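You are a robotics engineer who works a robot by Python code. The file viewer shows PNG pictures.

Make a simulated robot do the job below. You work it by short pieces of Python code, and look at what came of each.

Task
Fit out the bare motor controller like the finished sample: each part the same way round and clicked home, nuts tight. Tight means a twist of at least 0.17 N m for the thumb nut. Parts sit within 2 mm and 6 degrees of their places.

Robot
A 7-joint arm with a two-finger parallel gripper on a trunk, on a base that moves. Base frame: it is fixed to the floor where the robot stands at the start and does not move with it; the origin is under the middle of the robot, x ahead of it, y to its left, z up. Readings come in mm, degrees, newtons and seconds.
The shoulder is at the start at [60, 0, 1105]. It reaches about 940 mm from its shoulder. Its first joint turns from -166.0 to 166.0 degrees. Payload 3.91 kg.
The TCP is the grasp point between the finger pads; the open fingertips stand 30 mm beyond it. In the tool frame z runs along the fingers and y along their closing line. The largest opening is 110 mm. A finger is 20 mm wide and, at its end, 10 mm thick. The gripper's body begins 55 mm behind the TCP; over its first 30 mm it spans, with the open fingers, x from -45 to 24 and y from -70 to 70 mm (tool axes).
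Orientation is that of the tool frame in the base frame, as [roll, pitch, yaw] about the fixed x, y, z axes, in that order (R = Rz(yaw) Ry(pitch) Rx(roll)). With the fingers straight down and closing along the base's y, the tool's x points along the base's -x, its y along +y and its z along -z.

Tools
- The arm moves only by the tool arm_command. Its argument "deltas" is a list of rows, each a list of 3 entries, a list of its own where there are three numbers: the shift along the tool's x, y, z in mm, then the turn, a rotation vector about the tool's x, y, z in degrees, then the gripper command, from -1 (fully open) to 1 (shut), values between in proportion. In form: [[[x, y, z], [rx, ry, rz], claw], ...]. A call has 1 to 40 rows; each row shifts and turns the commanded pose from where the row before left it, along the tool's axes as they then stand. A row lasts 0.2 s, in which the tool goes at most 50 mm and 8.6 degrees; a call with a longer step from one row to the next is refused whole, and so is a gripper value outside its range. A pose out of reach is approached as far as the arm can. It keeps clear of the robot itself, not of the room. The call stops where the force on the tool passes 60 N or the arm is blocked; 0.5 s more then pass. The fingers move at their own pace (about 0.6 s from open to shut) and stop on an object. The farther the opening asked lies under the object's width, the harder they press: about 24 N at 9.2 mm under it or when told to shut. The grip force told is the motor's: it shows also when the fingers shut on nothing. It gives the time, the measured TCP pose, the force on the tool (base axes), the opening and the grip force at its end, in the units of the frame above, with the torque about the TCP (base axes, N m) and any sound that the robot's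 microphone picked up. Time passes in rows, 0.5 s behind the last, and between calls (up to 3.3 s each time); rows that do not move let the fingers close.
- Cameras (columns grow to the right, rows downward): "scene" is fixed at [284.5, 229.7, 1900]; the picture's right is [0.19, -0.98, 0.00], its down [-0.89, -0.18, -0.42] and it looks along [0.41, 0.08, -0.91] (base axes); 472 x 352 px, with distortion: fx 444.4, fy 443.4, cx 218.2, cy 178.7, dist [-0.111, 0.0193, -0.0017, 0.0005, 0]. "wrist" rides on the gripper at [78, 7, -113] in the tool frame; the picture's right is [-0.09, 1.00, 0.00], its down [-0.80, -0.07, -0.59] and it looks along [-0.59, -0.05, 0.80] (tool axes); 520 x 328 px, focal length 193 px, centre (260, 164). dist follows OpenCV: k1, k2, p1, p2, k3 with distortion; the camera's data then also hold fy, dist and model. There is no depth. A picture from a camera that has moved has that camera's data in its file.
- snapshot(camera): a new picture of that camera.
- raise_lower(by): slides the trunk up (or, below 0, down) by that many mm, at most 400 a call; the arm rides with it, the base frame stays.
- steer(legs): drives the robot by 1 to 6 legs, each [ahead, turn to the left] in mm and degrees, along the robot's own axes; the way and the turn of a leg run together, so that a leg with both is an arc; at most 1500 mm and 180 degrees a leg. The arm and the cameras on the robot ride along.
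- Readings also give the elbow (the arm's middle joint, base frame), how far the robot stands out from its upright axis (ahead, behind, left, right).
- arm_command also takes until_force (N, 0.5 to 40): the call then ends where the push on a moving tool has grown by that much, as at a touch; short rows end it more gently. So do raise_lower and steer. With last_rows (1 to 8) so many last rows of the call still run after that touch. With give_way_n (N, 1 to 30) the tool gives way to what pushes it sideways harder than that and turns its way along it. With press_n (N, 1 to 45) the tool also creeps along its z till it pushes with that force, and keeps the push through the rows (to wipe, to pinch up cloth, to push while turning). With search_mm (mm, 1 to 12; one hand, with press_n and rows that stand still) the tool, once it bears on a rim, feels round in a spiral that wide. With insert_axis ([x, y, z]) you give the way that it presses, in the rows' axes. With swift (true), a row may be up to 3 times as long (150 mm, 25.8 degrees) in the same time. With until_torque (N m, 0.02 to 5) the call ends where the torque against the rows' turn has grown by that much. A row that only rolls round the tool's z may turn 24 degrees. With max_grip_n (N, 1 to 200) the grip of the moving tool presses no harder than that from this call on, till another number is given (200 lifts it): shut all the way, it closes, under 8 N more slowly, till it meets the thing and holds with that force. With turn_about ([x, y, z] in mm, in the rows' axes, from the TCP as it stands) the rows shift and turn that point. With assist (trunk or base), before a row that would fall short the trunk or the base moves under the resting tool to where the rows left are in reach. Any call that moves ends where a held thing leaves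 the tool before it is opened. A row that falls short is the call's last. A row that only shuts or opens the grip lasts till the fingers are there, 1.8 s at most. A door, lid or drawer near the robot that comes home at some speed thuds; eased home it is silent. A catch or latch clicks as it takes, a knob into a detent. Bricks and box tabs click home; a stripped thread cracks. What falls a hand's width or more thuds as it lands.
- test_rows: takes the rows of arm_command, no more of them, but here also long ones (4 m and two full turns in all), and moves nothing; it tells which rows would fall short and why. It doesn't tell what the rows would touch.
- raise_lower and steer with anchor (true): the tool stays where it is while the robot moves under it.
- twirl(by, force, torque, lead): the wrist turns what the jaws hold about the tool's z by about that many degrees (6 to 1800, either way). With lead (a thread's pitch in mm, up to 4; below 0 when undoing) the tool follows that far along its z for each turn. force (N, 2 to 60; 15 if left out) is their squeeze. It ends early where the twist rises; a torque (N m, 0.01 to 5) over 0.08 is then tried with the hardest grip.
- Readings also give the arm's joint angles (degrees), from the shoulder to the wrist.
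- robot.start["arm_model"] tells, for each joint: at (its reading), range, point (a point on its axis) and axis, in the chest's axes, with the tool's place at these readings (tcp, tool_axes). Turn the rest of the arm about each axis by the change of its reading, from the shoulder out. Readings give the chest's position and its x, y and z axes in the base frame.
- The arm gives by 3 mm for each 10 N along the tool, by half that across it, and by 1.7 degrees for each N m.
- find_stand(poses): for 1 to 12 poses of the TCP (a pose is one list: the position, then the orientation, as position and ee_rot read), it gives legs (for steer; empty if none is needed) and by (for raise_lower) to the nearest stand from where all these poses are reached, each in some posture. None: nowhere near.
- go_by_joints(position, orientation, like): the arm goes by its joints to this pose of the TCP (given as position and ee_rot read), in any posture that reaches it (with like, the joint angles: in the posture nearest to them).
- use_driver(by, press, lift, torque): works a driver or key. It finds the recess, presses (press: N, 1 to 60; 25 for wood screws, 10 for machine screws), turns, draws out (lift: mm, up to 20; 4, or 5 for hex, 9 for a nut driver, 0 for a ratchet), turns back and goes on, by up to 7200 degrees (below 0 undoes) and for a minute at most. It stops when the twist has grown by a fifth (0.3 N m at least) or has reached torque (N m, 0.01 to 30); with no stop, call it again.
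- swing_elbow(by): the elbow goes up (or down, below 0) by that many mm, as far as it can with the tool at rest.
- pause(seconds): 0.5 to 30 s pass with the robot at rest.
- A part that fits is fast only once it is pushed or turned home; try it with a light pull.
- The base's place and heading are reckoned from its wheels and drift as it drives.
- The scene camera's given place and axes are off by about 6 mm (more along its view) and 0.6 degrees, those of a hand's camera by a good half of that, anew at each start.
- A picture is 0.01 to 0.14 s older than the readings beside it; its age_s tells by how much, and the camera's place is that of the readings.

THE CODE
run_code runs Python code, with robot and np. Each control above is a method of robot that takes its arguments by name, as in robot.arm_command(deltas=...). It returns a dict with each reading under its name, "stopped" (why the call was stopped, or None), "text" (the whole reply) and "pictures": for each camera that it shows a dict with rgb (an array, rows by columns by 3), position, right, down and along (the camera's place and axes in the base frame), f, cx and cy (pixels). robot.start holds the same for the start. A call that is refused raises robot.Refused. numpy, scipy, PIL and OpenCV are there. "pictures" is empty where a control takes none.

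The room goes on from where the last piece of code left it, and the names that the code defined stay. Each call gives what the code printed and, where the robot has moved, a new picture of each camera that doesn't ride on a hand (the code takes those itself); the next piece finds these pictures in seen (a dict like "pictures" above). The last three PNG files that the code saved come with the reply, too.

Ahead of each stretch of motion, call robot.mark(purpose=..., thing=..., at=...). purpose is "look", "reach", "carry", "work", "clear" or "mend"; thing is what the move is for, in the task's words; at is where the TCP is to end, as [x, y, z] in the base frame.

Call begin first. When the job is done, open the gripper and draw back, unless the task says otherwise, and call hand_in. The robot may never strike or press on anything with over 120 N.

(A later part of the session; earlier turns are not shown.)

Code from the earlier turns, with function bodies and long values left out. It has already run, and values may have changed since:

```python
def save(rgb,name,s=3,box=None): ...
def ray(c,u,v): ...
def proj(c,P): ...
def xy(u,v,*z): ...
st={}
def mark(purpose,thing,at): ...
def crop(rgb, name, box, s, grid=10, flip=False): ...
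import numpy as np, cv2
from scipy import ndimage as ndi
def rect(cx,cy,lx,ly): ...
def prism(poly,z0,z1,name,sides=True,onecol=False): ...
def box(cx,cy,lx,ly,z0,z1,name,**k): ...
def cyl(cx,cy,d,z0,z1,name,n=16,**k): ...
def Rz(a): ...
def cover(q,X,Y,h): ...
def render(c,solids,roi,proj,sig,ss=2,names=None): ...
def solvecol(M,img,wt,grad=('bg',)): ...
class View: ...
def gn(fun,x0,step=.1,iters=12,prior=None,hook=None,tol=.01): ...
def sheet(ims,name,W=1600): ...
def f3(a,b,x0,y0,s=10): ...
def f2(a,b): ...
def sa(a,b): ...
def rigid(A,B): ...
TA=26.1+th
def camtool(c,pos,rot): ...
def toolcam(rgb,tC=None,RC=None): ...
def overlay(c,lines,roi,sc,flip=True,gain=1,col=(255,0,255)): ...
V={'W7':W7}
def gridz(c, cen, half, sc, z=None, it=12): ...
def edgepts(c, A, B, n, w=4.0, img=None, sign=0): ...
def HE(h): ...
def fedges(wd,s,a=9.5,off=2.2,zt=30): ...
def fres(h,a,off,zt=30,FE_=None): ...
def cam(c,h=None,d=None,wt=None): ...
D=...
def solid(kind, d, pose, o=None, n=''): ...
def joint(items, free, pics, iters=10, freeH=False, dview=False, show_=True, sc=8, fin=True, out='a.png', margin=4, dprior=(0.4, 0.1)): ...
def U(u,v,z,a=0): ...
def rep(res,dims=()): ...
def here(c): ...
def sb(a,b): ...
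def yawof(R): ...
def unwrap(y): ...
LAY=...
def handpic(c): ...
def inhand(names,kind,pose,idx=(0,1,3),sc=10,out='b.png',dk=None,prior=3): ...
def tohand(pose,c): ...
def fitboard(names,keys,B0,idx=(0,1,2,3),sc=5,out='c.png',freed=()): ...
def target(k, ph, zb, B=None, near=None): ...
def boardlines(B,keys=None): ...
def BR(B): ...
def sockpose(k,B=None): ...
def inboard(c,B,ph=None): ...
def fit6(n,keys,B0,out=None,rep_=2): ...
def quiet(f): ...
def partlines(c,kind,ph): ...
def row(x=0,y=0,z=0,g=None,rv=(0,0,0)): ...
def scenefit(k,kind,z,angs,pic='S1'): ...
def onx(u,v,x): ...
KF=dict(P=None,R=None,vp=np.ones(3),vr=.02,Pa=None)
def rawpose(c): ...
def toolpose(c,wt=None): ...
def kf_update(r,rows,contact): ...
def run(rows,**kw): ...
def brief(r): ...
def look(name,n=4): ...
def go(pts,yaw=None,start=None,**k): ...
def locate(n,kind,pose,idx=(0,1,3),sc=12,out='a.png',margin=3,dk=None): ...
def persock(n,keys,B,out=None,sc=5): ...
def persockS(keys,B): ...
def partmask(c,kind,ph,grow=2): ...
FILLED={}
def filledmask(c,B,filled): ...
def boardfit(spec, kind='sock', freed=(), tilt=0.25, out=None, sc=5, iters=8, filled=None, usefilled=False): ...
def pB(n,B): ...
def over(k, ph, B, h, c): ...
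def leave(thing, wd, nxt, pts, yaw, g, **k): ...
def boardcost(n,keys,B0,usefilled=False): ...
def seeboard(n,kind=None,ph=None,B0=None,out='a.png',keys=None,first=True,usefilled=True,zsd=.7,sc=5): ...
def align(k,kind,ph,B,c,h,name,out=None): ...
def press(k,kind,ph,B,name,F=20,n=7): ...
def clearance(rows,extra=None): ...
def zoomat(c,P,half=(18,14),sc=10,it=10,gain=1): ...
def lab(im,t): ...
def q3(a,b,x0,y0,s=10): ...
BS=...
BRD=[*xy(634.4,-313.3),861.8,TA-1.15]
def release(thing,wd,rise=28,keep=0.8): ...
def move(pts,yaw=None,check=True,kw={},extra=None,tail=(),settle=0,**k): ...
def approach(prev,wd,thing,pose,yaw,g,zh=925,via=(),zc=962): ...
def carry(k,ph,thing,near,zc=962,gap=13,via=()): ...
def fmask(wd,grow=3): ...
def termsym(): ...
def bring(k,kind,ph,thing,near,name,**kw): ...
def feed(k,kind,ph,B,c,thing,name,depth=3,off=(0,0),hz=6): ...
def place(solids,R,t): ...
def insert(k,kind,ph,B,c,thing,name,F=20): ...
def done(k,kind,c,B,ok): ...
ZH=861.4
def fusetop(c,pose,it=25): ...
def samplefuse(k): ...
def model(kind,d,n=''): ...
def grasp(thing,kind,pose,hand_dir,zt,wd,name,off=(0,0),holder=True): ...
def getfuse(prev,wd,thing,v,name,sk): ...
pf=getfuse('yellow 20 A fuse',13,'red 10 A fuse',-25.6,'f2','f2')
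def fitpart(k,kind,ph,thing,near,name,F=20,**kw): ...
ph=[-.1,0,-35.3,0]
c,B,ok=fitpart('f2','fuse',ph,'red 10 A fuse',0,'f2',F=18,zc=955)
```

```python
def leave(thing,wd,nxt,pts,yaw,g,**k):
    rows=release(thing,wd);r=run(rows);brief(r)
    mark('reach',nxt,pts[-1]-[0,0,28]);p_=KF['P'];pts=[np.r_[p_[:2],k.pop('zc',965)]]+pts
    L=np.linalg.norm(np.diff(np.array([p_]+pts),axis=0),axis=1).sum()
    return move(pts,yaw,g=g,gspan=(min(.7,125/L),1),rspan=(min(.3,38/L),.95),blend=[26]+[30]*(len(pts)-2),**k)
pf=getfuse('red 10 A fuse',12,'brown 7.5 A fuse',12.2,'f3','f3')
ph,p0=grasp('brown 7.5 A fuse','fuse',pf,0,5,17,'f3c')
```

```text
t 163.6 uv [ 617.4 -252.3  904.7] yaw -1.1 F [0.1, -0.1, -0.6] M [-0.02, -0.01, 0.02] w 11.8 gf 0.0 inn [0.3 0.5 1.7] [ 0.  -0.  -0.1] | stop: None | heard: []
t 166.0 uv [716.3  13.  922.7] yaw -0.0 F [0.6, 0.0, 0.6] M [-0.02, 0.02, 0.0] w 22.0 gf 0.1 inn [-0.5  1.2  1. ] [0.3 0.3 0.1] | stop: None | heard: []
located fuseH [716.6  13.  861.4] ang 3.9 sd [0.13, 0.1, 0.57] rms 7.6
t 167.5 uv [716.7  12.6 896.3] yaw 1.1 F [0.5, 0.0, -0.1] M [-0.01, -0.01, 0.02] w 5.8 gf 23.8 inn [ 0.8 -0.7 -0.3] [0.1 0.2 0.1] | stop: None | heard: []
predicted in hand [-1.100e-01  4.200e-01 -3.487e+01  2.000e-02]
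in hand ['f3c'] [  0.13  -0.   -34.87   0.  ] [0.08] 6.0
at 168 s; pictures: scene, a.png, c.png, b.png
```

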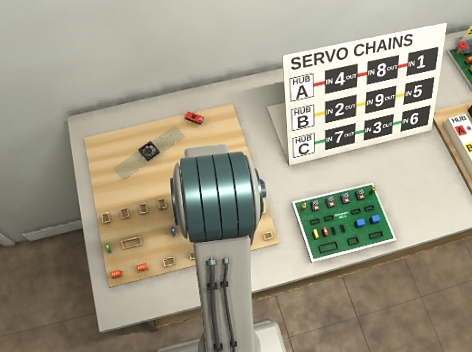

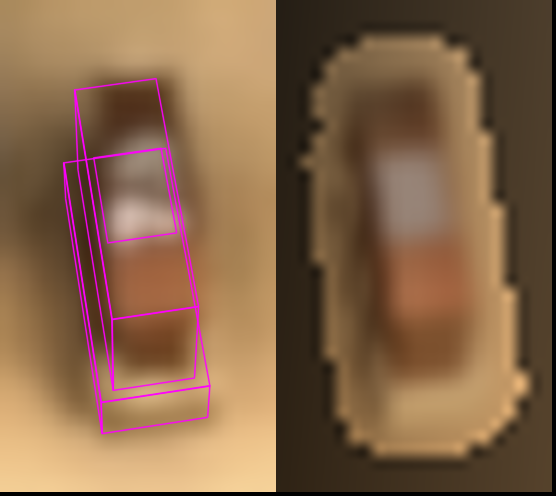

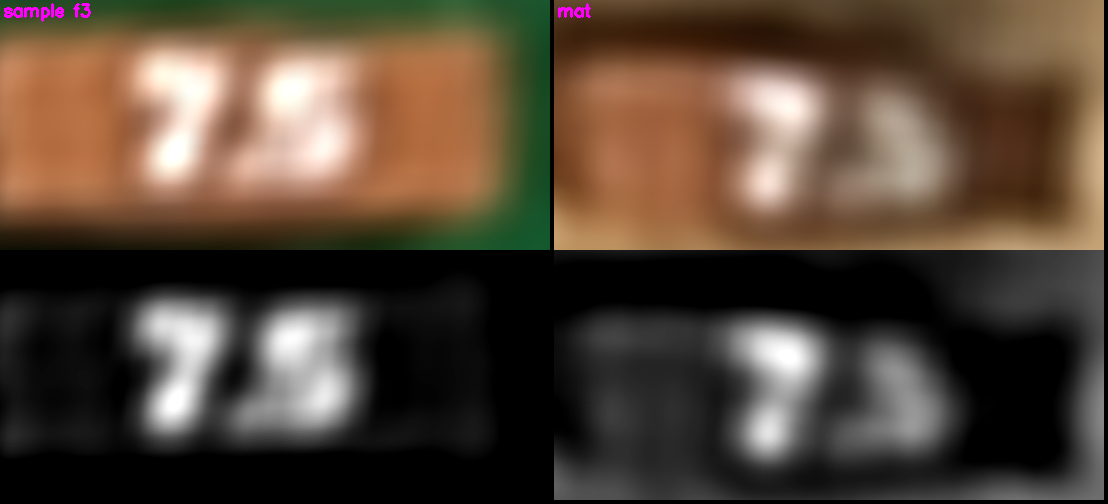

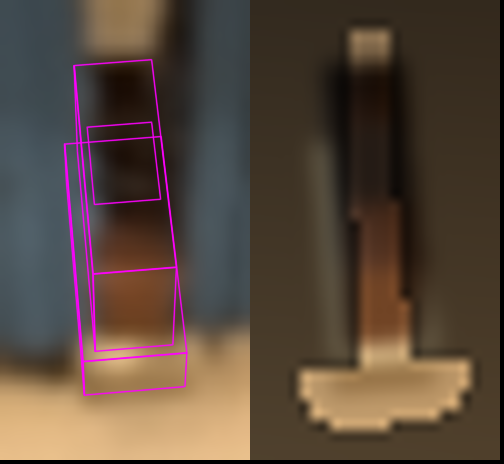

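```python
ph=[.2,0,-34.9,0]
c,B,ok=fitpart('f3','fuse',ph,'brown 7.5 A fuse',0,'f3',F=18,zc=955)
import os
for f in ('a.png','b.png'): os.remove(f)
```

```text
t 170.4 uv [ 616.7 -277.7  914.7] yaw -0.9 F [0.3, 0.7, 0.5] M [-0.02, 0.01, 0.0] w 5.8 gf 23.7 inn [ 0.9 -1.9 -1.4] [-0.1  0.  -0.4] | stop: None | heard: []
f3b board [ 634.66 -312.65  862.22] ang -1.23 tilt [-0.06  0.06]
   rms 5.5 ['d4', 't1', 't3', 't4', 'f1', 'f2', 'f3', 'f4', 'r1', 'r2', 'mcu', 'radio', 'disp'] (array([-34.62, -18.57,  17.54]), 'yaw', np.float64(0.32), 'lean', array([0.01, 0.05]))
in hand ['f3b'] [  0.64   0.   -34.9    0.  ] [0.13] 4.0
shift [-0.41  1.39  7.84] -0.32
t 171.6 uv [ 617.1 -276.3  908.5] yaw -1.2 F [0.1, 0.3, 5.1] M [0.01, 0.01, 0.0] w 5.8 gf 23.5 inn [-0.1 -0.1 -1.1] [ 0. -0. -0.] | stop: None | heard: []
f3m board [ 634.04 -312.65  862.66] ang -0.94 tilt [0.04 0.24]
   rms 5.6 ['t1', 't3', 't4', 'f1', 'f2', 'f4', 'r1', 'r2', 'mcu', 'radio', 'disp'] (array([-36.11, -17.19,  10.84]), 'yaw', np.float64(-0.25), 'lean', array([ 0.24, -0.03]))
off [-0.11  0.81]
t 173.1 uv [ 617.3 -276.5  902.4] yaw -1.2 F [-0.4, -1.0, 18.6] M [-0.04, 0.04, 0.03] w 5.8 gf 23.9 inn [  0.6   0.3 -11.8] [ 0.1 -0.   0.1] | stop: None | heard: ['heard: snap']
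f3n board [ 634.2  -312.85  862.39] ang -1.05 tilt [-0.    0.24]
   rms 5.6 ['t1', 't3', 't4', 'f1', 'f2', 'f4', 'r1', 'r2', 'mcu', 'radio', 'disp'] (array([-36.04, -17.23,   4.96]), 'yaw', np.float64(-0.27), 'lean', array([0.34, 0.01]))
SNAP
at 173 s; pictures: scene, w.png
```

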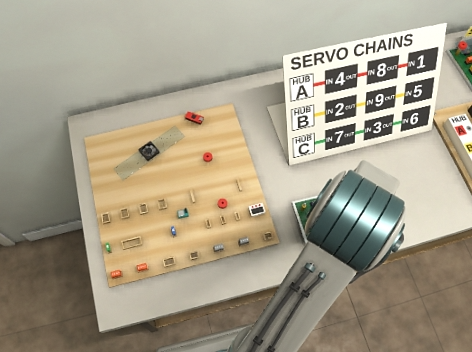

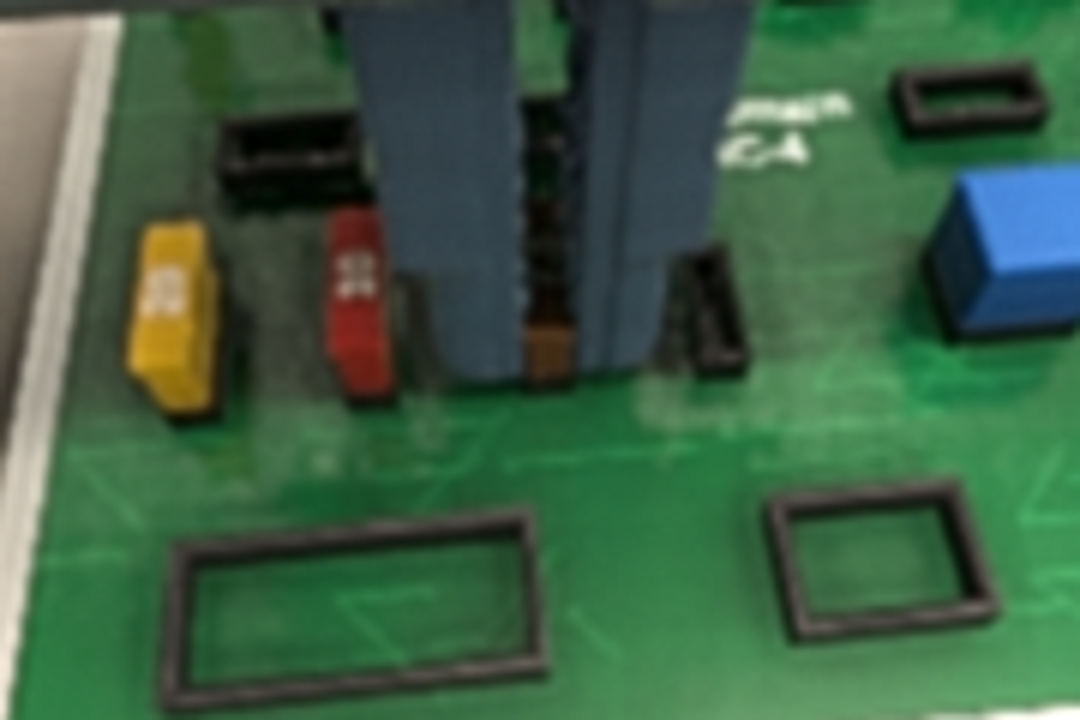

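```python
pf=getfuse('brown 7.5 A fuse',12,'blue 15 A fuse',98.4,'f4','f4')
```

```text
t 174.1 uv [ 617.4 -276.2  903. ] yaw -1.2 F [0.3, 0.0, -0.4] M [0.02, 0.01, -0.01] w 11.6 gf 0.0 inn [-0.1  0.3  0.8] [-0.1  0.  -0. ] | stop: None | heard: []
t 177.2 uv [716.5  99.  923.5] yaw 0.1 F [-0.2, -0.3, 0.5] M [-0.01, 0.03, 0.0] w 21.8 gf 0.0 inn [-0.   0.8  2.1] [ 0.1 -0.3 -0.2] | stop: None | heard: []
located fuseH [715.2  98.9 861.4] ang 3.1 sd [0.11, 0.08, 0.42] rms 7.4
at 177 s; pictures: scene, w.png, a.png, c.png
```

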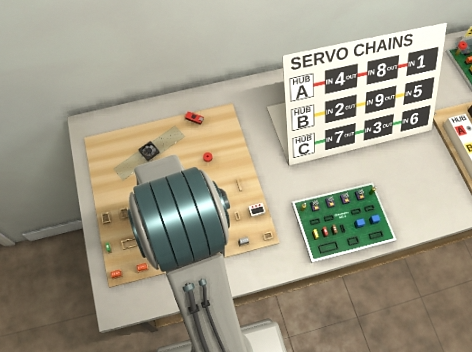

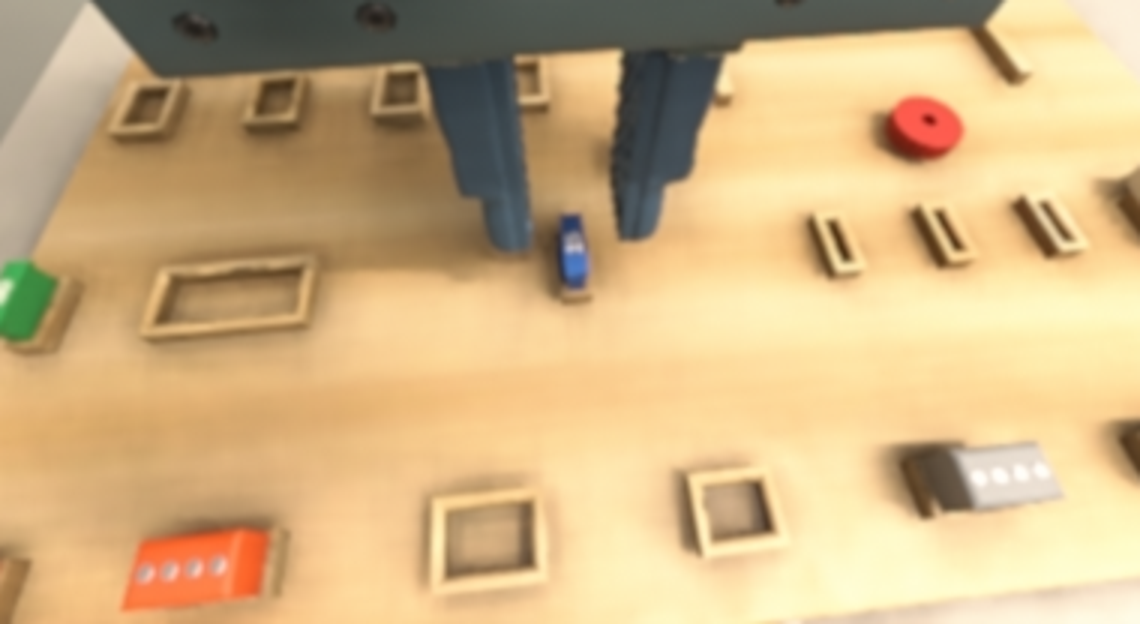

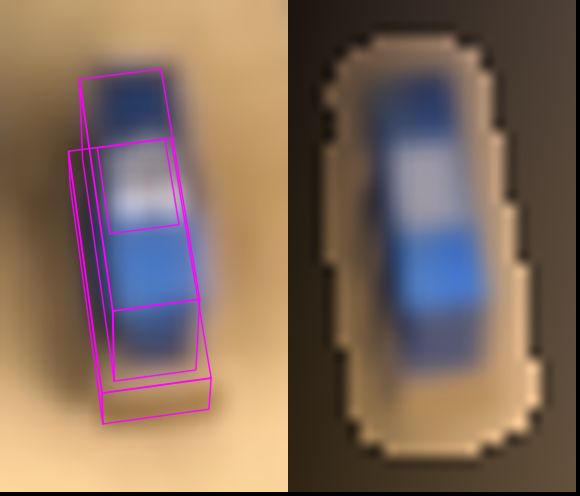

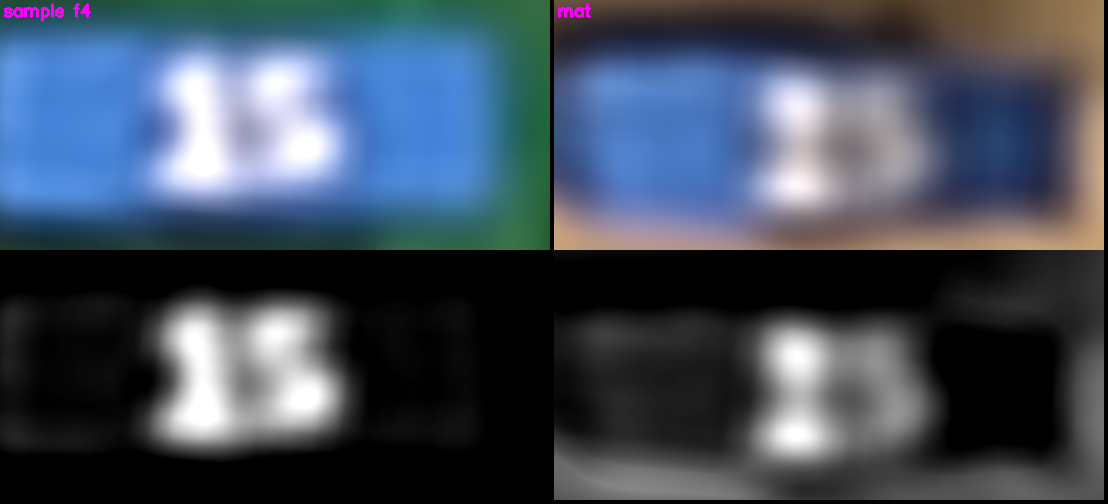

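```python
pf[3]=TA+.3
ph,p0=grasp('blue 15 A fuse','fuse',pf,0,5,17,'f4c')
assert 5<st['gripper_width']<7 and abs(ph[0]-p0[0])<1.3
c,B,ok=fitpart('f4','fuse',ph,'blue 15 A fuse',0,'f4',F=18,zc=955)
for f in ('a.png','b.png'): os.remove(f)
```

```text
t 178.7 uv [715.4  98.7 896.3] yaw 0.3 F [0.4, 0.9, 0.0] M [-0.01, -0.02, 0.01] w 5.5 gf 23.8 inn [ 0.7 -0.3 -0.3] [ 0.2 -0.1  0.1] | stop: None | heard: []
predicted in hand [-2.700e-01  3.100e-01 -3.487e+01  3.000e-02]
in hand ['f4c'] [  0.33  -0.   -34.87   0.  ] [0.09] 6.3
t 182.2 uv [ 614.9 -300.4  914.3] yaw -1.1 F [0.0, 0.4, -0.8] M [-0.02, 0.03, 0.0] w 5.5 gf 24.4 inn [-1.4 -0.7 -1.8] [-0.   0.2  0.1] | stop: None | heard: []
f4b board [ 634.39 -313.21  862.54] ang -1.01 tilt [-0.17  0.01]
   rms 5.6 ['d1', 'd4', 't1', 't2', 't3', 't4', 'f1', 'f2', 'f3', 'r1', 'r2', 'mcu', 'radio', 'disp'] (array([-12.52, -19.52,  16.82]), 'yaw', np.float64(-0.14), 'lean', array([-0.01,  0.05]))
in hand ['f4b'] [  1.48  -0.   -34.87   0.  ] [0.13] 4.1
shift [-1.09 -0.52  7.12] 0.14
t 183.3 uv [ 615.9 -301.3  908.8] yaw -1.0 F [-0.6, 0.6, 3.7] M [-0.01, 0.01, 0.02] w 5.5 gf 24.4 inn [ 0.4 -1.   0.2] [-0.   0.1  0.2] | stop: None | heard: []
f4m board [ 634.18 -313.12  862.13] ang -1.03 tilt [-0.    0.12]
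   rms 5.7 ['t1', 't2', 't3', 't4', 'f1', 'f2', 'f3', 'r1', 'r2', 'mcu', 'radio', 'disp'] (array([-11.57, -17.89,  11.76]), 'yaw', np.float64(-0.16), 'lean', array([ 0.09, -0.19]))
off [0.43 0.11]
t 184.9 uv [ 615.9 -301.5  902.4] yaw -1.0 F [-2.3, 0.7, 17.4] M [0.03, 0.03, -0.01] w 5.5 gf 24.2 inn [  0.6  -0.4 -12.2] [ 0.1 -0.   0.2] | stop: None | heard: ['heard: snap']
f4n board [ 634.1  -313.48  862.01] ang -0.95 tilt [-0.01  0.19]
   rms 5.6 ['t1', 't2', 't3', 't4', 'f1', 'f2', 'f3', 'r1', 'r2', 'mcu', 'radio', 'disp'] (array([-11.67, -17.72,   5.48]), 'yaw', np.float64(-0.24), 'lean', array([ 0.29, -0.07]))
SNAP
at 185 s; pictures: scene, w.png
```

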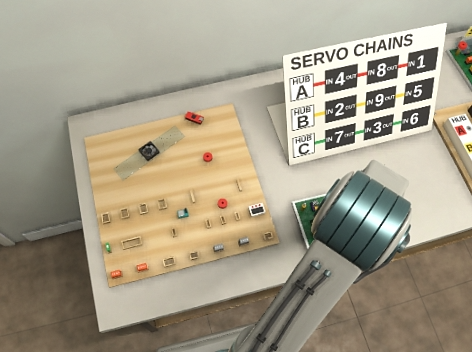

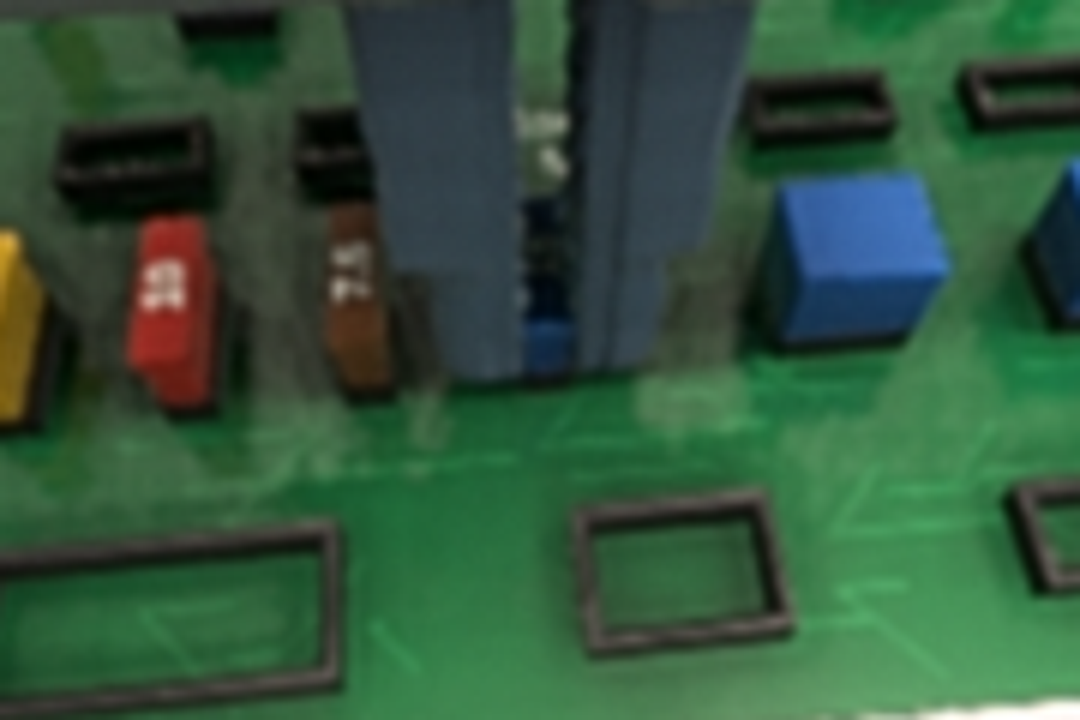

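```python
pq=[*xy(754.4,65.7),858.8,TA-3.5]
r=approach('blue 15 A fuse',12,'radio module',pq,-3,40,zh=930,zc=958)
c=look('qh',8);save(c['rgb'][::-1,::-1],'w.png',4,(70,120,450,328))
pq=locate('qh','radio',pq)
```

```text
t 185.8 uv [ 616.1 -301.2  903.1] yaw -1.1 F [-0.3, 0.1, -0.3] M [-0.02, 0.02, 0.0] w 12.0 gf 0.0 inn [-0.7  1.1  1. ] [0.  0.1 0.2] | stop: None | heard: []
t 188.8 uv [754.9  65.5 930.6] yaw -2.9 F [-0.9, 0.3, -0.7] M [0.01, -0.03, 0.01] w 39.8 gf 0.0 inn [0.8 0.  0.8] [-0.1  0.  -0.2] | stop: None | heard: []
located radio [755.7  64.8 858.8] ang -1.6 sd [0.05, 0.04, 0.34] rms 6.1
at 189 s; pictures: scene, w.png, a.png
```

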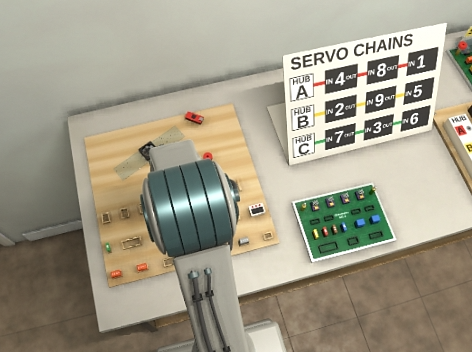

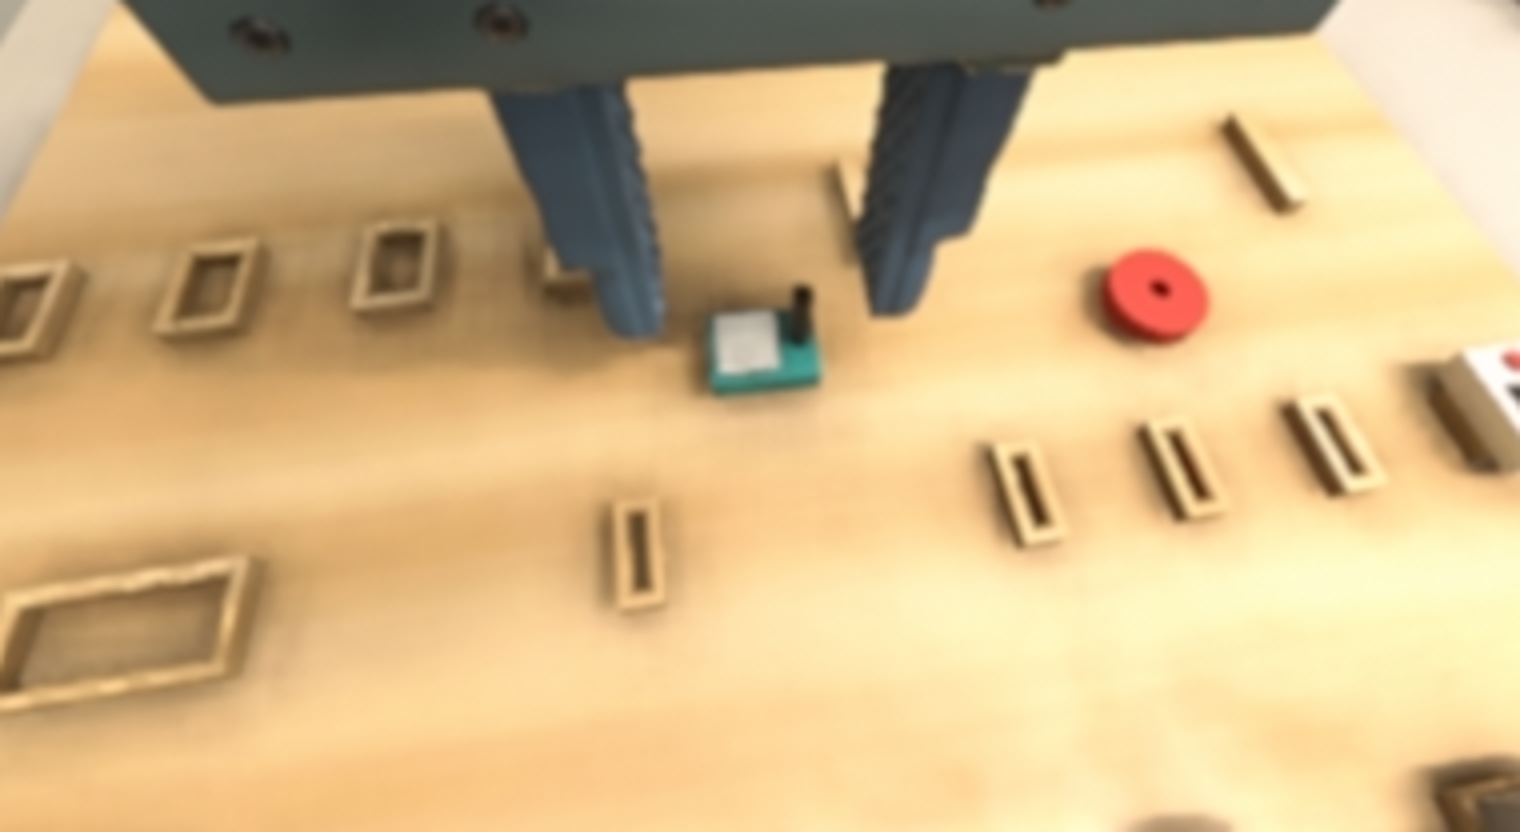

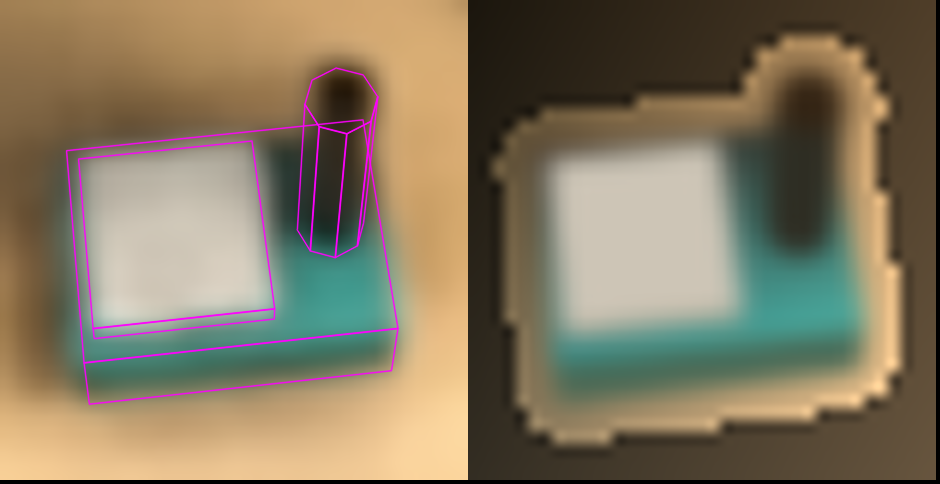

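```python
_model4=model
def model(kind,d,n=''):
    if kind=='radio': return [box(0,0,d['lx'],d['ly'],0,d['t'],n+'b'),box(d['co'],0,d['cx'],d['cy'],d['t'],d['t']+d['ch'],n+'c'),cyl(d['ax'],d.get('ay',0),d['ad'],d['t'],d['t']+d['ah'],n+'a',n=8,onecol=True)]
    return _model4(kind,d,n)
D['radio']['ay']=1.
s=sockpose('radio',BS);s[2]+=6
items=dict(a=('radio','radio',list(pq),['qh']),b=('radio','radio',list(pq),['f1h']),c=('radio','radio',list(pq),['d1g']),s=('radio','radio',s[:4],['W3']))
r7=joint(items,[(k,i,2 if i<3 else 3) for k in 'abc' for i in (0,1,3)]+[('s',0,.3),('s',1,.3)]+[('radio',d_,1.5) for d_ in D['radio']],V,sc=7,margin=3,out='c.png',iters=12);rep(r7,('radio',))
D['radio']={a:float(b) for a,b in r7['dims']['radio'].items()}
pq=r7['poses']['a']
ph,p0=grasp('radio module','radio',pq,0,3,34,'qc',holder=False)
```

```text
a [755.8  65.2 858.8] ang -2.1 [] sd [0.07, 0.04, 0.0, 0.28]
b [756.1  66.3 858.8] ang -3.6 [] sd [0.06, 0.12, 0.0, 0.39]
c [753.4  66.5 858.8] ang -1.7 [] sd [0.11, 0.07, 0.0, 0.5]
s [ 926.9 -964.   868.7] ang 1.6 [] sd [0.05, 0.04, 0.0, 0.0]
radio {'lx': (26.1, 0.08), 'ly': (18.1, 0.08), 't': (8.6, 0.14), 'cx': (14.2, 0.06), 'cy': (13.3, 0.07), 'ch': (2.8, 0.13), 'co': (-4.0, 0.04), 'ax': (8.5, 0.05), 'ad': (4.4, 0.05), 'ah': (24.1, 0.21), 'ay': (-0.4, 0.06)}
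rms 5.43 h [-2.34  0.38  4.18 -0.23 -0.22 -0.1 ] 
t 190.5 uv [755.5  64.9 892.7] yaw -2.2 F [1.0, 0.4, -0.4] M [-0.02, -0.01, -0.01] w 25.1 gf 24.3 inn [-0.5 -0.8  2. ] [-0.   0.1  0.2] | stop: None | heard: []
predicted in hand [  0.35   0.24 -33.94   0.07]
in hand ['qc'] [  0.38  -0.   -33.94   0.  ] [0.06] 6.4
at 191 s; pictures: scene, c.png, b.png
```

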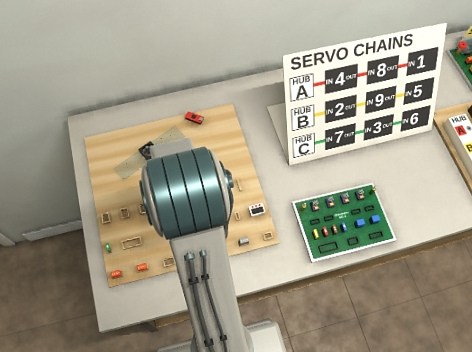

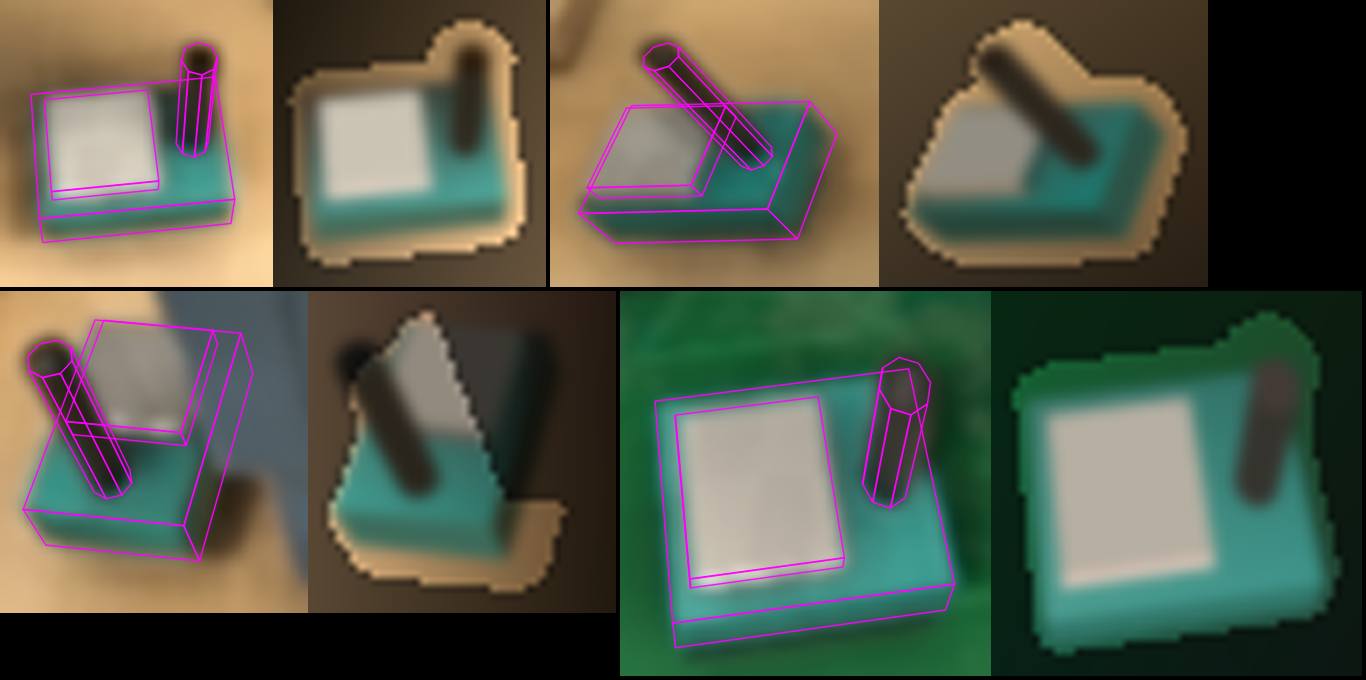

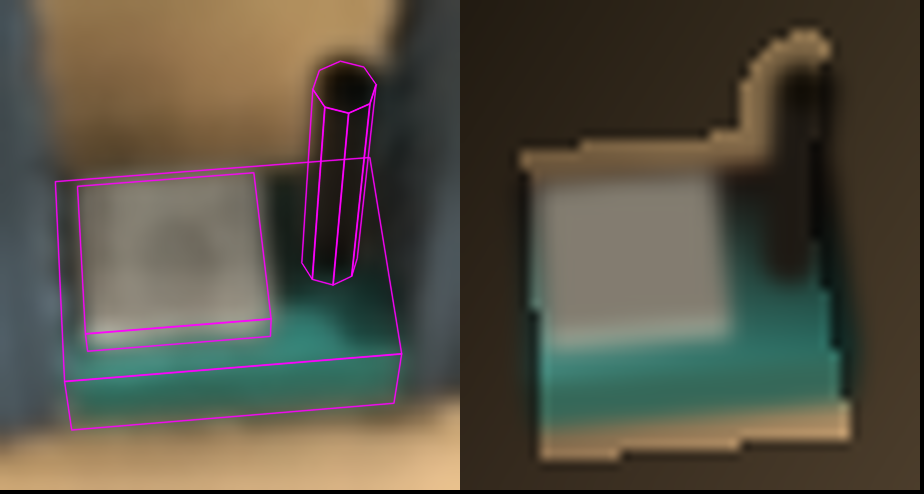

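```python
items=dict(a=('radio','radio',list(pq),['qh','f1h','d1g','d1h','W7','r1h']))
r8=joint(items,[('a',i,3) for i in (0,1,2,3)],V,sc=4,margin=3,show_=False,dview=True,dprior=(.5,.06),iters=8);rep(r8)
zr=(r8['poses']['a'][2]+859)/2
ph=inhand(['qc'],'radio',[0,0,zr-892.3,0],idx=(0,))
c,B,q=bring('radio','radio',ph,'radio module',0,'qb',zc=958)
os.remove('b.png')
```

```text
a [755.6  66.1 859.8] ang -2.6 [] sd [0.09, 0.08, 0.2, 0.18]
rms 5.64 h [-2.34  0.38  4.18 -0.23 -0.22 -0.1 ] {'W7': array([ 0.92,  0.23,  0.28,  0.  , -0.05,  0.  ]), 'd1g': array([ 1.29,  0.87, -0.24, -0.01,  0.01,  0.  ]), 'd1h': array([ 0.16, -0.08, -0.34, -0.  ,  0.01,  0.  ]), 'f1h': array([0.07, 0.28, 0.21, 0.01, 0.01, 0.02]), 'qh': array([-0.31,  0.75,  0.42,  0.  ,  0.02, -0.01]), 'r1h': array([-0.37,  0.4 ,  0.85,  0.05, -0.01, -0.01])}
in hand ['qc'] [ -0.17   0.   -32.89   0.  ] [0.06] 6.3
t 194.0 uv [ 579.1 -313.2  913. ] yaw -1.2 F [0.1, -0.6, -0.3] M [-0.02, 0.01, 0.0] w 25.1 gf 24.2 inn [-1.9  0.3 -0.8] [-0.3 -0.1  0.3] | stop: None | heard: []
qb board [ 633.9  -312.55  861.83] ang -0.68 tilt [0.13 0.02]
   rms 5.7 ['t1', 'f1', 'f2', 'f4', 'r2', 'mcu', 'radio', 'disp'] (array([  1.23, -54.89,  18.44]), 'yaw', np.float64(-0.52), 'lean', array([-0.15, -0.05]))
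in hand ['qb'] [  0.05   0.   -32.89   0.  ] [0.05] 5.2
at 194 s; pictures: scene, w.png, a.png
```

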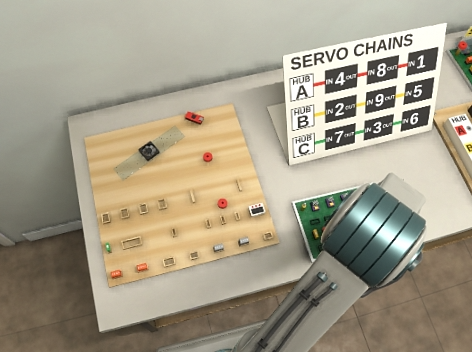

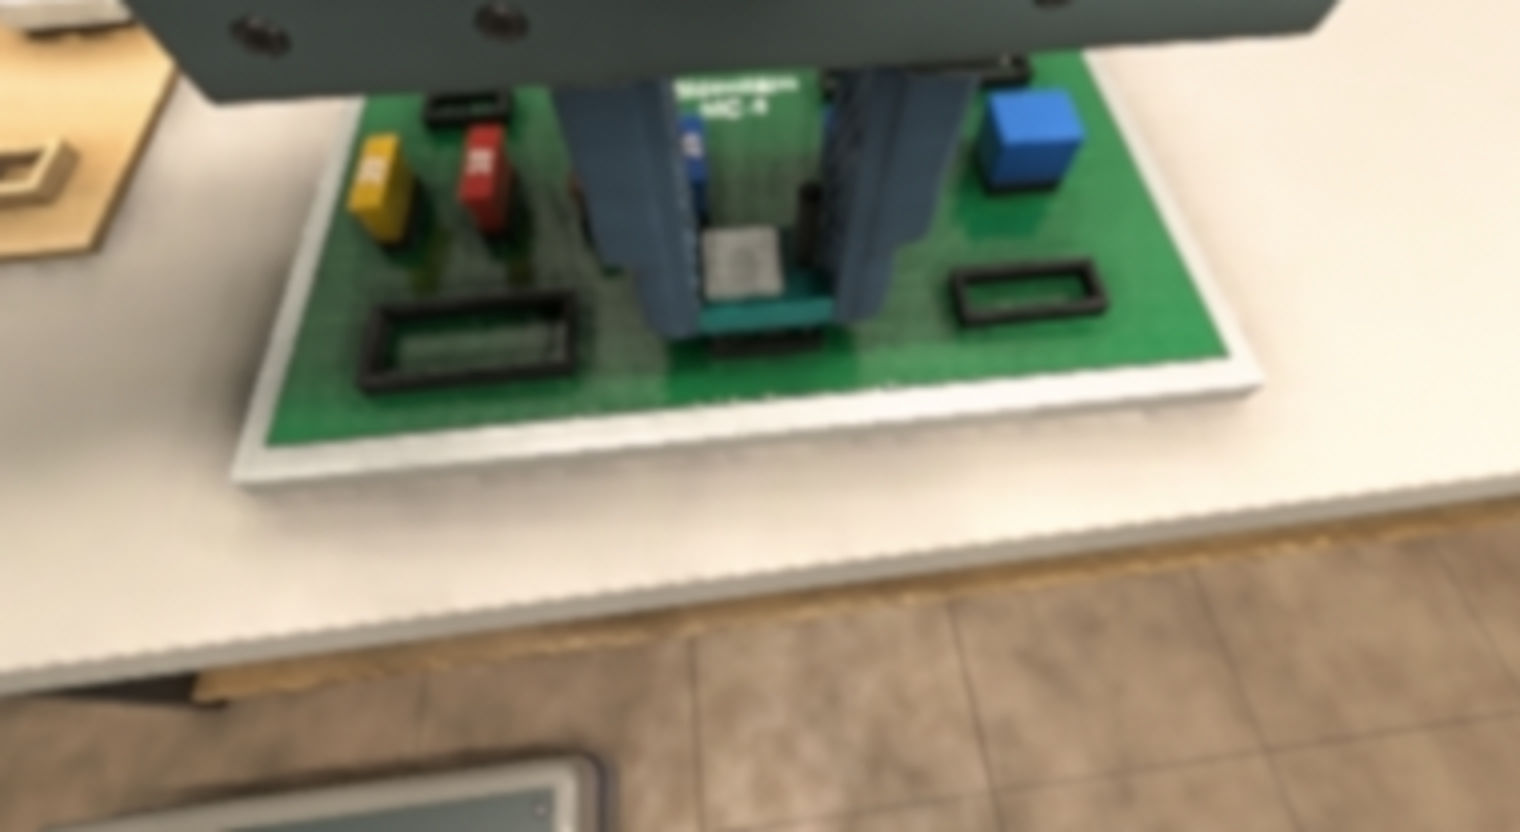

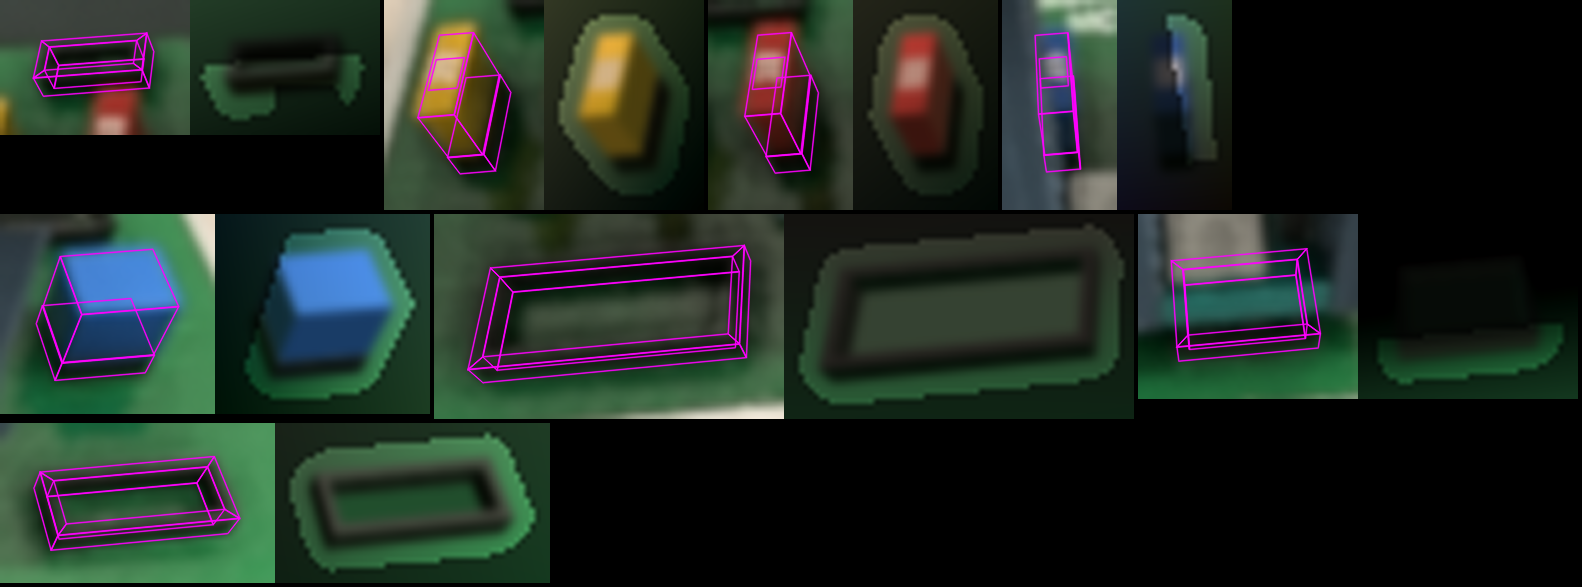

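```python
FILL_AT={}
def with_filled(f,fn):
    old=dict(FILLED);FILLED.clear();FILLED.update(f)
    try: return fn()
    finally: FILLED.clear();FILLED.update(old)
base=dict(d1='drv',d2='drv',d3='drv',d4='drv')
hist=dict(d2b=dict(d4='drv'),d4b2=dict(d2='drv',d3='drv',d4='drv'),d3b=dict(d3='drv',d4='drv'),r1b=base,f1b=dict(base,r1='relay',r2='relay'),f2b=dict(base,r1='relay',r2='relay',f1='fuse'),f3b=dict(base,r1='relay',r2='relay',f1='fuse',f2='fuse'),f4b=dict(base,r1='relay',r2='relay',f1='fuse',f2='fuse',f3='fuse'))
BH={}
for n,f in hist.items():
    BH[n]=quiet(lambda:with_filled(f,lambda:seeboard(n,usefilled=False,out=None)));pB(n,BH[n])
def edgeobs(n,B,filled,hx=105,hy=75):
    c=V[n];cc=cam(c);m=fmask(c['w'],5)*c.get('mask',1)*ndi.minimum_filter(filledmask(c,B,filled),7);Rb=BR(B);out=[]
    g=np.asarray(c['rgb'],float)[...,0]
    for side,(a,b) in dict(N=((-hx,-hy),(hx,-hy)),F=((-hx,hy),(hx,hy)),L=((-hx,-hy),(-hx,hy)),R=((hx,-hy),(hx,hy))).items():
        a=np.array(a,float);b=np.array(b,float);t=(b-a)/np.linalg.norm(b-a);nn=np.array({'N':(0,-1),'F':(0,1),'L':(-1,0),'R':(1,0)}[side])
        for s in np.arange(8,np.linalg.norm(b-a)-7,8):
            q=a+t*s;ss=np.arange(-3.5,3.6,.1);P=np.c_[q+ss[:,None]*nn,np.zeros(len(ss))]@Rb.T+B[:3]
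            if ((P-cc['position'])@cc['along']).min()<30: continue
            px=proj(cc,P)
            if px.min()<2 or px[:,0].max()>517 or px[:,1].max()>200 or m[np.round(px[:,1]).astype(int),np.round(px[:,0]).astype(int)].min()<1: continue
            pr=ndi.map_coordinates(g,[px[:,1],px[:,0]],order=3);d=np.gradient(pr);k=np.argmax(d)
            if pr.max()-pr.min()<50 or k<5 or k>len(ss)-6: continue
            w_=np.clip(d-.5*d[k],0,None)*(np.abs(ss-ss[k])<2);s0=np.sum(ss*w_)/w_.sum()
            out.append((side,s,s0,proj(cc,np.r_[q+s0*nn,0]@Rb.T+B[:3])[0]))
    return out
for n,B_ in BH.items():
    E=edgeobs(n,B_,hist[n]);print(n,{s:(len(v),round(float(np.median(v)),2),round(float(np.std(v)),2)) for s in 'NFLR' for v in [[e[2] for e in E if e[0]==s]] if v})
E=edgeobs('qb',B,FILLED);print('qb',[(e[0],int(e[1]),round(e[2],1)) for e in E])
items={}
for n in ('f2b','f3b','f4b'):
    for k,kind in hist[n].items():
        if kind!='drv': s=sockpose(k,BH[n]);s[2]+=6;items[n+k]=(kind,kind,s[:4],[n])
r9=joint(items,[(k,d_,1.5) for k in ('fuse','relay') for d_ in D[k]],V,margin=2,show_=False);print({k:{a:round(float(b),1) for a,b in r9['dims'][k].items()} for k in ('fuse','relay')})
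```

```text
d2b board [ 634.61 -312.73  861.27] ang -1.21 tilt [-0.11 -0.04]
d4b2 board [ 634.83 -313.81  861.76] ang -1.23 tilt [-0.01 -0.02]
d3b board [ 633.   -312.65  862.03] ang -1.1 tilt [-0.18 -0.14]
r1b board [ 634.82 -313.13  862.61] ang -0.96 tilt [ 0.03 -0.03]
f1b board [ 634.22 -313.88  861.97] ang -1.22 tilt [ 0.04 -0.07]
f2b board [ 633.8  -312.4   861.59] ang -1.12 tilt [-0.02 -0.03]
f3b board [ 634.71 -312.71  861.72] ang -1.22 tilt [-0.13 -0.11]
f4b board [ 634.49 -313.29  862.05] ang -1.0 tilt [-0.14 -0.11]
d2b {'F': (13, -0.06, 0.13), 'L': (9, -1.64, 0.1), 'R': (13, -1.74, 0.98)}
d4b2 {'F': (5, 0.36, 0.09), 'L': (15, -1.2, 0.14)}
d3b {'F': (10, 0.63, 0.08)}
r1b {'N': (18, -2.86, 0.09), 'L': (17, -1.66, 0.77), 'R': (7, -1.46, 0.11)}
f1b {'N': (24, -2.95, 0.05), 'L': (6, -1.17, 0.11), 'R': (11, -2.21, 0.1)}
f2b {'N': (16, -2.99, 0.07), 'L': (16, -1.49, 0.12), 'R': (11, -2.23, 0.08)}
f3b {'N': (25, -2.88, 0.04), 'L': (15, -1.37, 0.09), 'R': (12, -2.07, 0.04)}
f4b {'N': (23, -2.91, 0.06), 'L': (12, -1.3, 0.06), 'R': (13, -2.0, 0.09)}
qb [('N', 8, np.float64(-2.8)), ('N', 16, np.float64(-2.9)), ('N', 24, np.float64(-2.9)), ('N', 32, np.float64(-2.9)), ('N', 40, np.float64(-2.9)), ('N', 64, np.float64(-2.8)), ('N', 72, np.float64(-2.8)), ('N', 80, np.float64(-2.6)), ('N', 88, np.float64(-2.7)), ('N', 96, np.float64(-2.6)), ('N', 104, np.float64(-2.6)), ('N', 112, np.float64(-2.7)), ('N', 120, np.float64(-2.8)), ('N', 128, np.float64(-2.8)), ('N', 136, np.float64(-2.6)), ('N', 144, np.float64(-2.4)), ('N', 152, np.float64(-2.4)), ('N', 160, np.float64(-2.3)), ('N', 168, np.float64(-2.3)), ('N', 176, np.float64(-2.5)), ('N', 184, np.float64(-2.5)), ('N', 192, np.float64(-2.3)), ('N', 200, np.float64(-2.1)), ('L', 8, np.float64(-1.5)), ('L', 16, np.float64(-1.6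)), ('L', 24, np.float64(-1.8)), ('L', 32, np.float64(-1.9)), ('L', 40, np.float64(-1.9)), ('L', 48, np.float64(-1.9)), ('R', 8, np.float64(-2.2)), ('R', 16, np.float64(-2.2)), ('R', 24, np.float64(-2.2)), ('R', 32, np.float64(-2.3)), ('R', 40, np.float64(-2.2)), ('R', 48, np.float64(-2.2)), ('R', 56, np.float64(-2.2)), ('R', 64, np.float64(-2.1)), ('R', 72, np.float64(-2.1)), ('R', 80, np.float64(-2.2))]
{'fuse': {'lx': 6.8, 'ly': 19.1, 't': 15.1, 'tx': 5.3, 'ty': 7.0}, 'relay': {'lx': 18.7, 'ly': 14.9, 't': 15.8}}
at 194 s; pictures: none, as the robot has not moved
```

```python
for k in ('fuse','relay'): D[k]={a:float(b) for a,b in r9['dims'][k].items()}
EDGE=dict(N=(1,-72.08),F=(1,75.3),L=(0,-103.62),R=(0,102.95))
_seeboard=seeboard
def seeboard(n,kind=None,ph=None,B0=None,out='a.png',keys=None,first=True,usefilled=True,zsd=.7,sc=5):
    B=quiet(lambda:_seeboard(n,kind,ph,B0,None,keys,first,usefilled,zsd,sc));c=V[n];cc=cam(c)
    E=edgeobs(n,B,FILLED,103.3,73.7);rays=[(s,)+ray(cc,*q) for s,_,_,q in E]
    VW,sol,f=boardcost(n,keys or [k for k in LAY if usefilled or k not in FILLED],B);f(B);[vw.reweight(18/vw.nrm) for vw in VW.values()]
    def er(B):
        Rb=BR(B);r=[]
        for s,o,d in rays:
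            o2=Rb.T@(o-np.array(B[:3]));d2=Rb.T@d;P=o2-d2*o2[2]/d2[2];r.append(P[EDGE[s][0]]-EDGE[s][1])
        return np.array(r)
    e0=er(B);good=np.ones(len(E),bool)
    for s in 'NFLR':
        m=np.array([e[0]==s for e in E],bool)
        if m.any(): good[m]=np.abs(e0[m]-np.median(e0[m]))<.7
    def full(x): x=list(x);return np.r_[f(x),30*er(x)[good]/.25,30*(x[2]-BRD[2])/zsd,30*x[4]/.12,30*x[5]/.12]
    x,sd,rms=gn(full,B,.08,6);B=list(x);f(B)
    if out: sheet([vw.pic(sol(k,B),sc) for k,vw in VW.items()],out)
    pB(n,B);print('   edges',int(good.sum()),'rms',round(float(np.sqrt(np.mean(er(B)[good]**2))),2) if good.any() else None,list(VW),inboard(c,B,ph));return B
B=seeboard('qb','radio',ph,B,first=False,out=None)
ph[0]=-.1
c,B,ok=insert('radio','radio',ph,B,c,'radio module','q')
```

```text
qb board [ 634.   -312.71  861.3 ] ang -0.76 tilt [ 0.12 -0.05]
   edges 38 rms 0.18 ['t1', 'f1', 'f2', 'f4', 'r2', 'mcu', 'radio', 'disp'] (array([  1.17, -55.  ,  18.96]), 'yaw', np.float64(-0.44), 'lean', array([-0.21, -0.04]))
shift [-0.95 -0.86  9.26] 0.44
t 195.1 uv [ 580.4 -313.6  905.6] yaw -0.8 F [-0.4, 0.8, 5.5] M [0.03, -0.02, -0.02] w 25.1 gf 24.5 inn [ 0.4  0.9 -1.1] [-0.1 -0.1  0. ] | stop: None | heard: []
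qm board [ 634.08 -312.75  861.76] ang -0.8 tilt [0.14 0.16]
   edges 36 rms 0.2 ['f1', 'f2', 'f4', 'r2', 'mcu', 'disp'] (array([  1.44, -53.62,  11.09]), 'yaw', np.float64(0.02), 'lean', array([-0.15,  0.06]))
off [-0.56  0.38]
t 196.7 uv [ 580.8 -313.9  901.4] yaw -0.8 F [-1.4, 1.1, 20.2] M [0.07, 0.17, -0.03] w 25.1 gf 24.1 inn [  1.1  -0.3 -10.4] [-0.2 -0.1  0. ] | stop: None | heard: ['heard: snap']
qn board [ 634.34 -312.63  862.04] ang -0.86 tilt [0.09 0.08]
   edges 37 rms 0.21 ['f1', 'f2', 'f4', 'r2', 'mcu', 'disp'] (array([  1.91, -53.52,   6.52]), 'yaw', np.float64(0.07), 'lean', array([-0.26,  0.13]))
SNAP
at 197 s; pictures: scene, w.png
```

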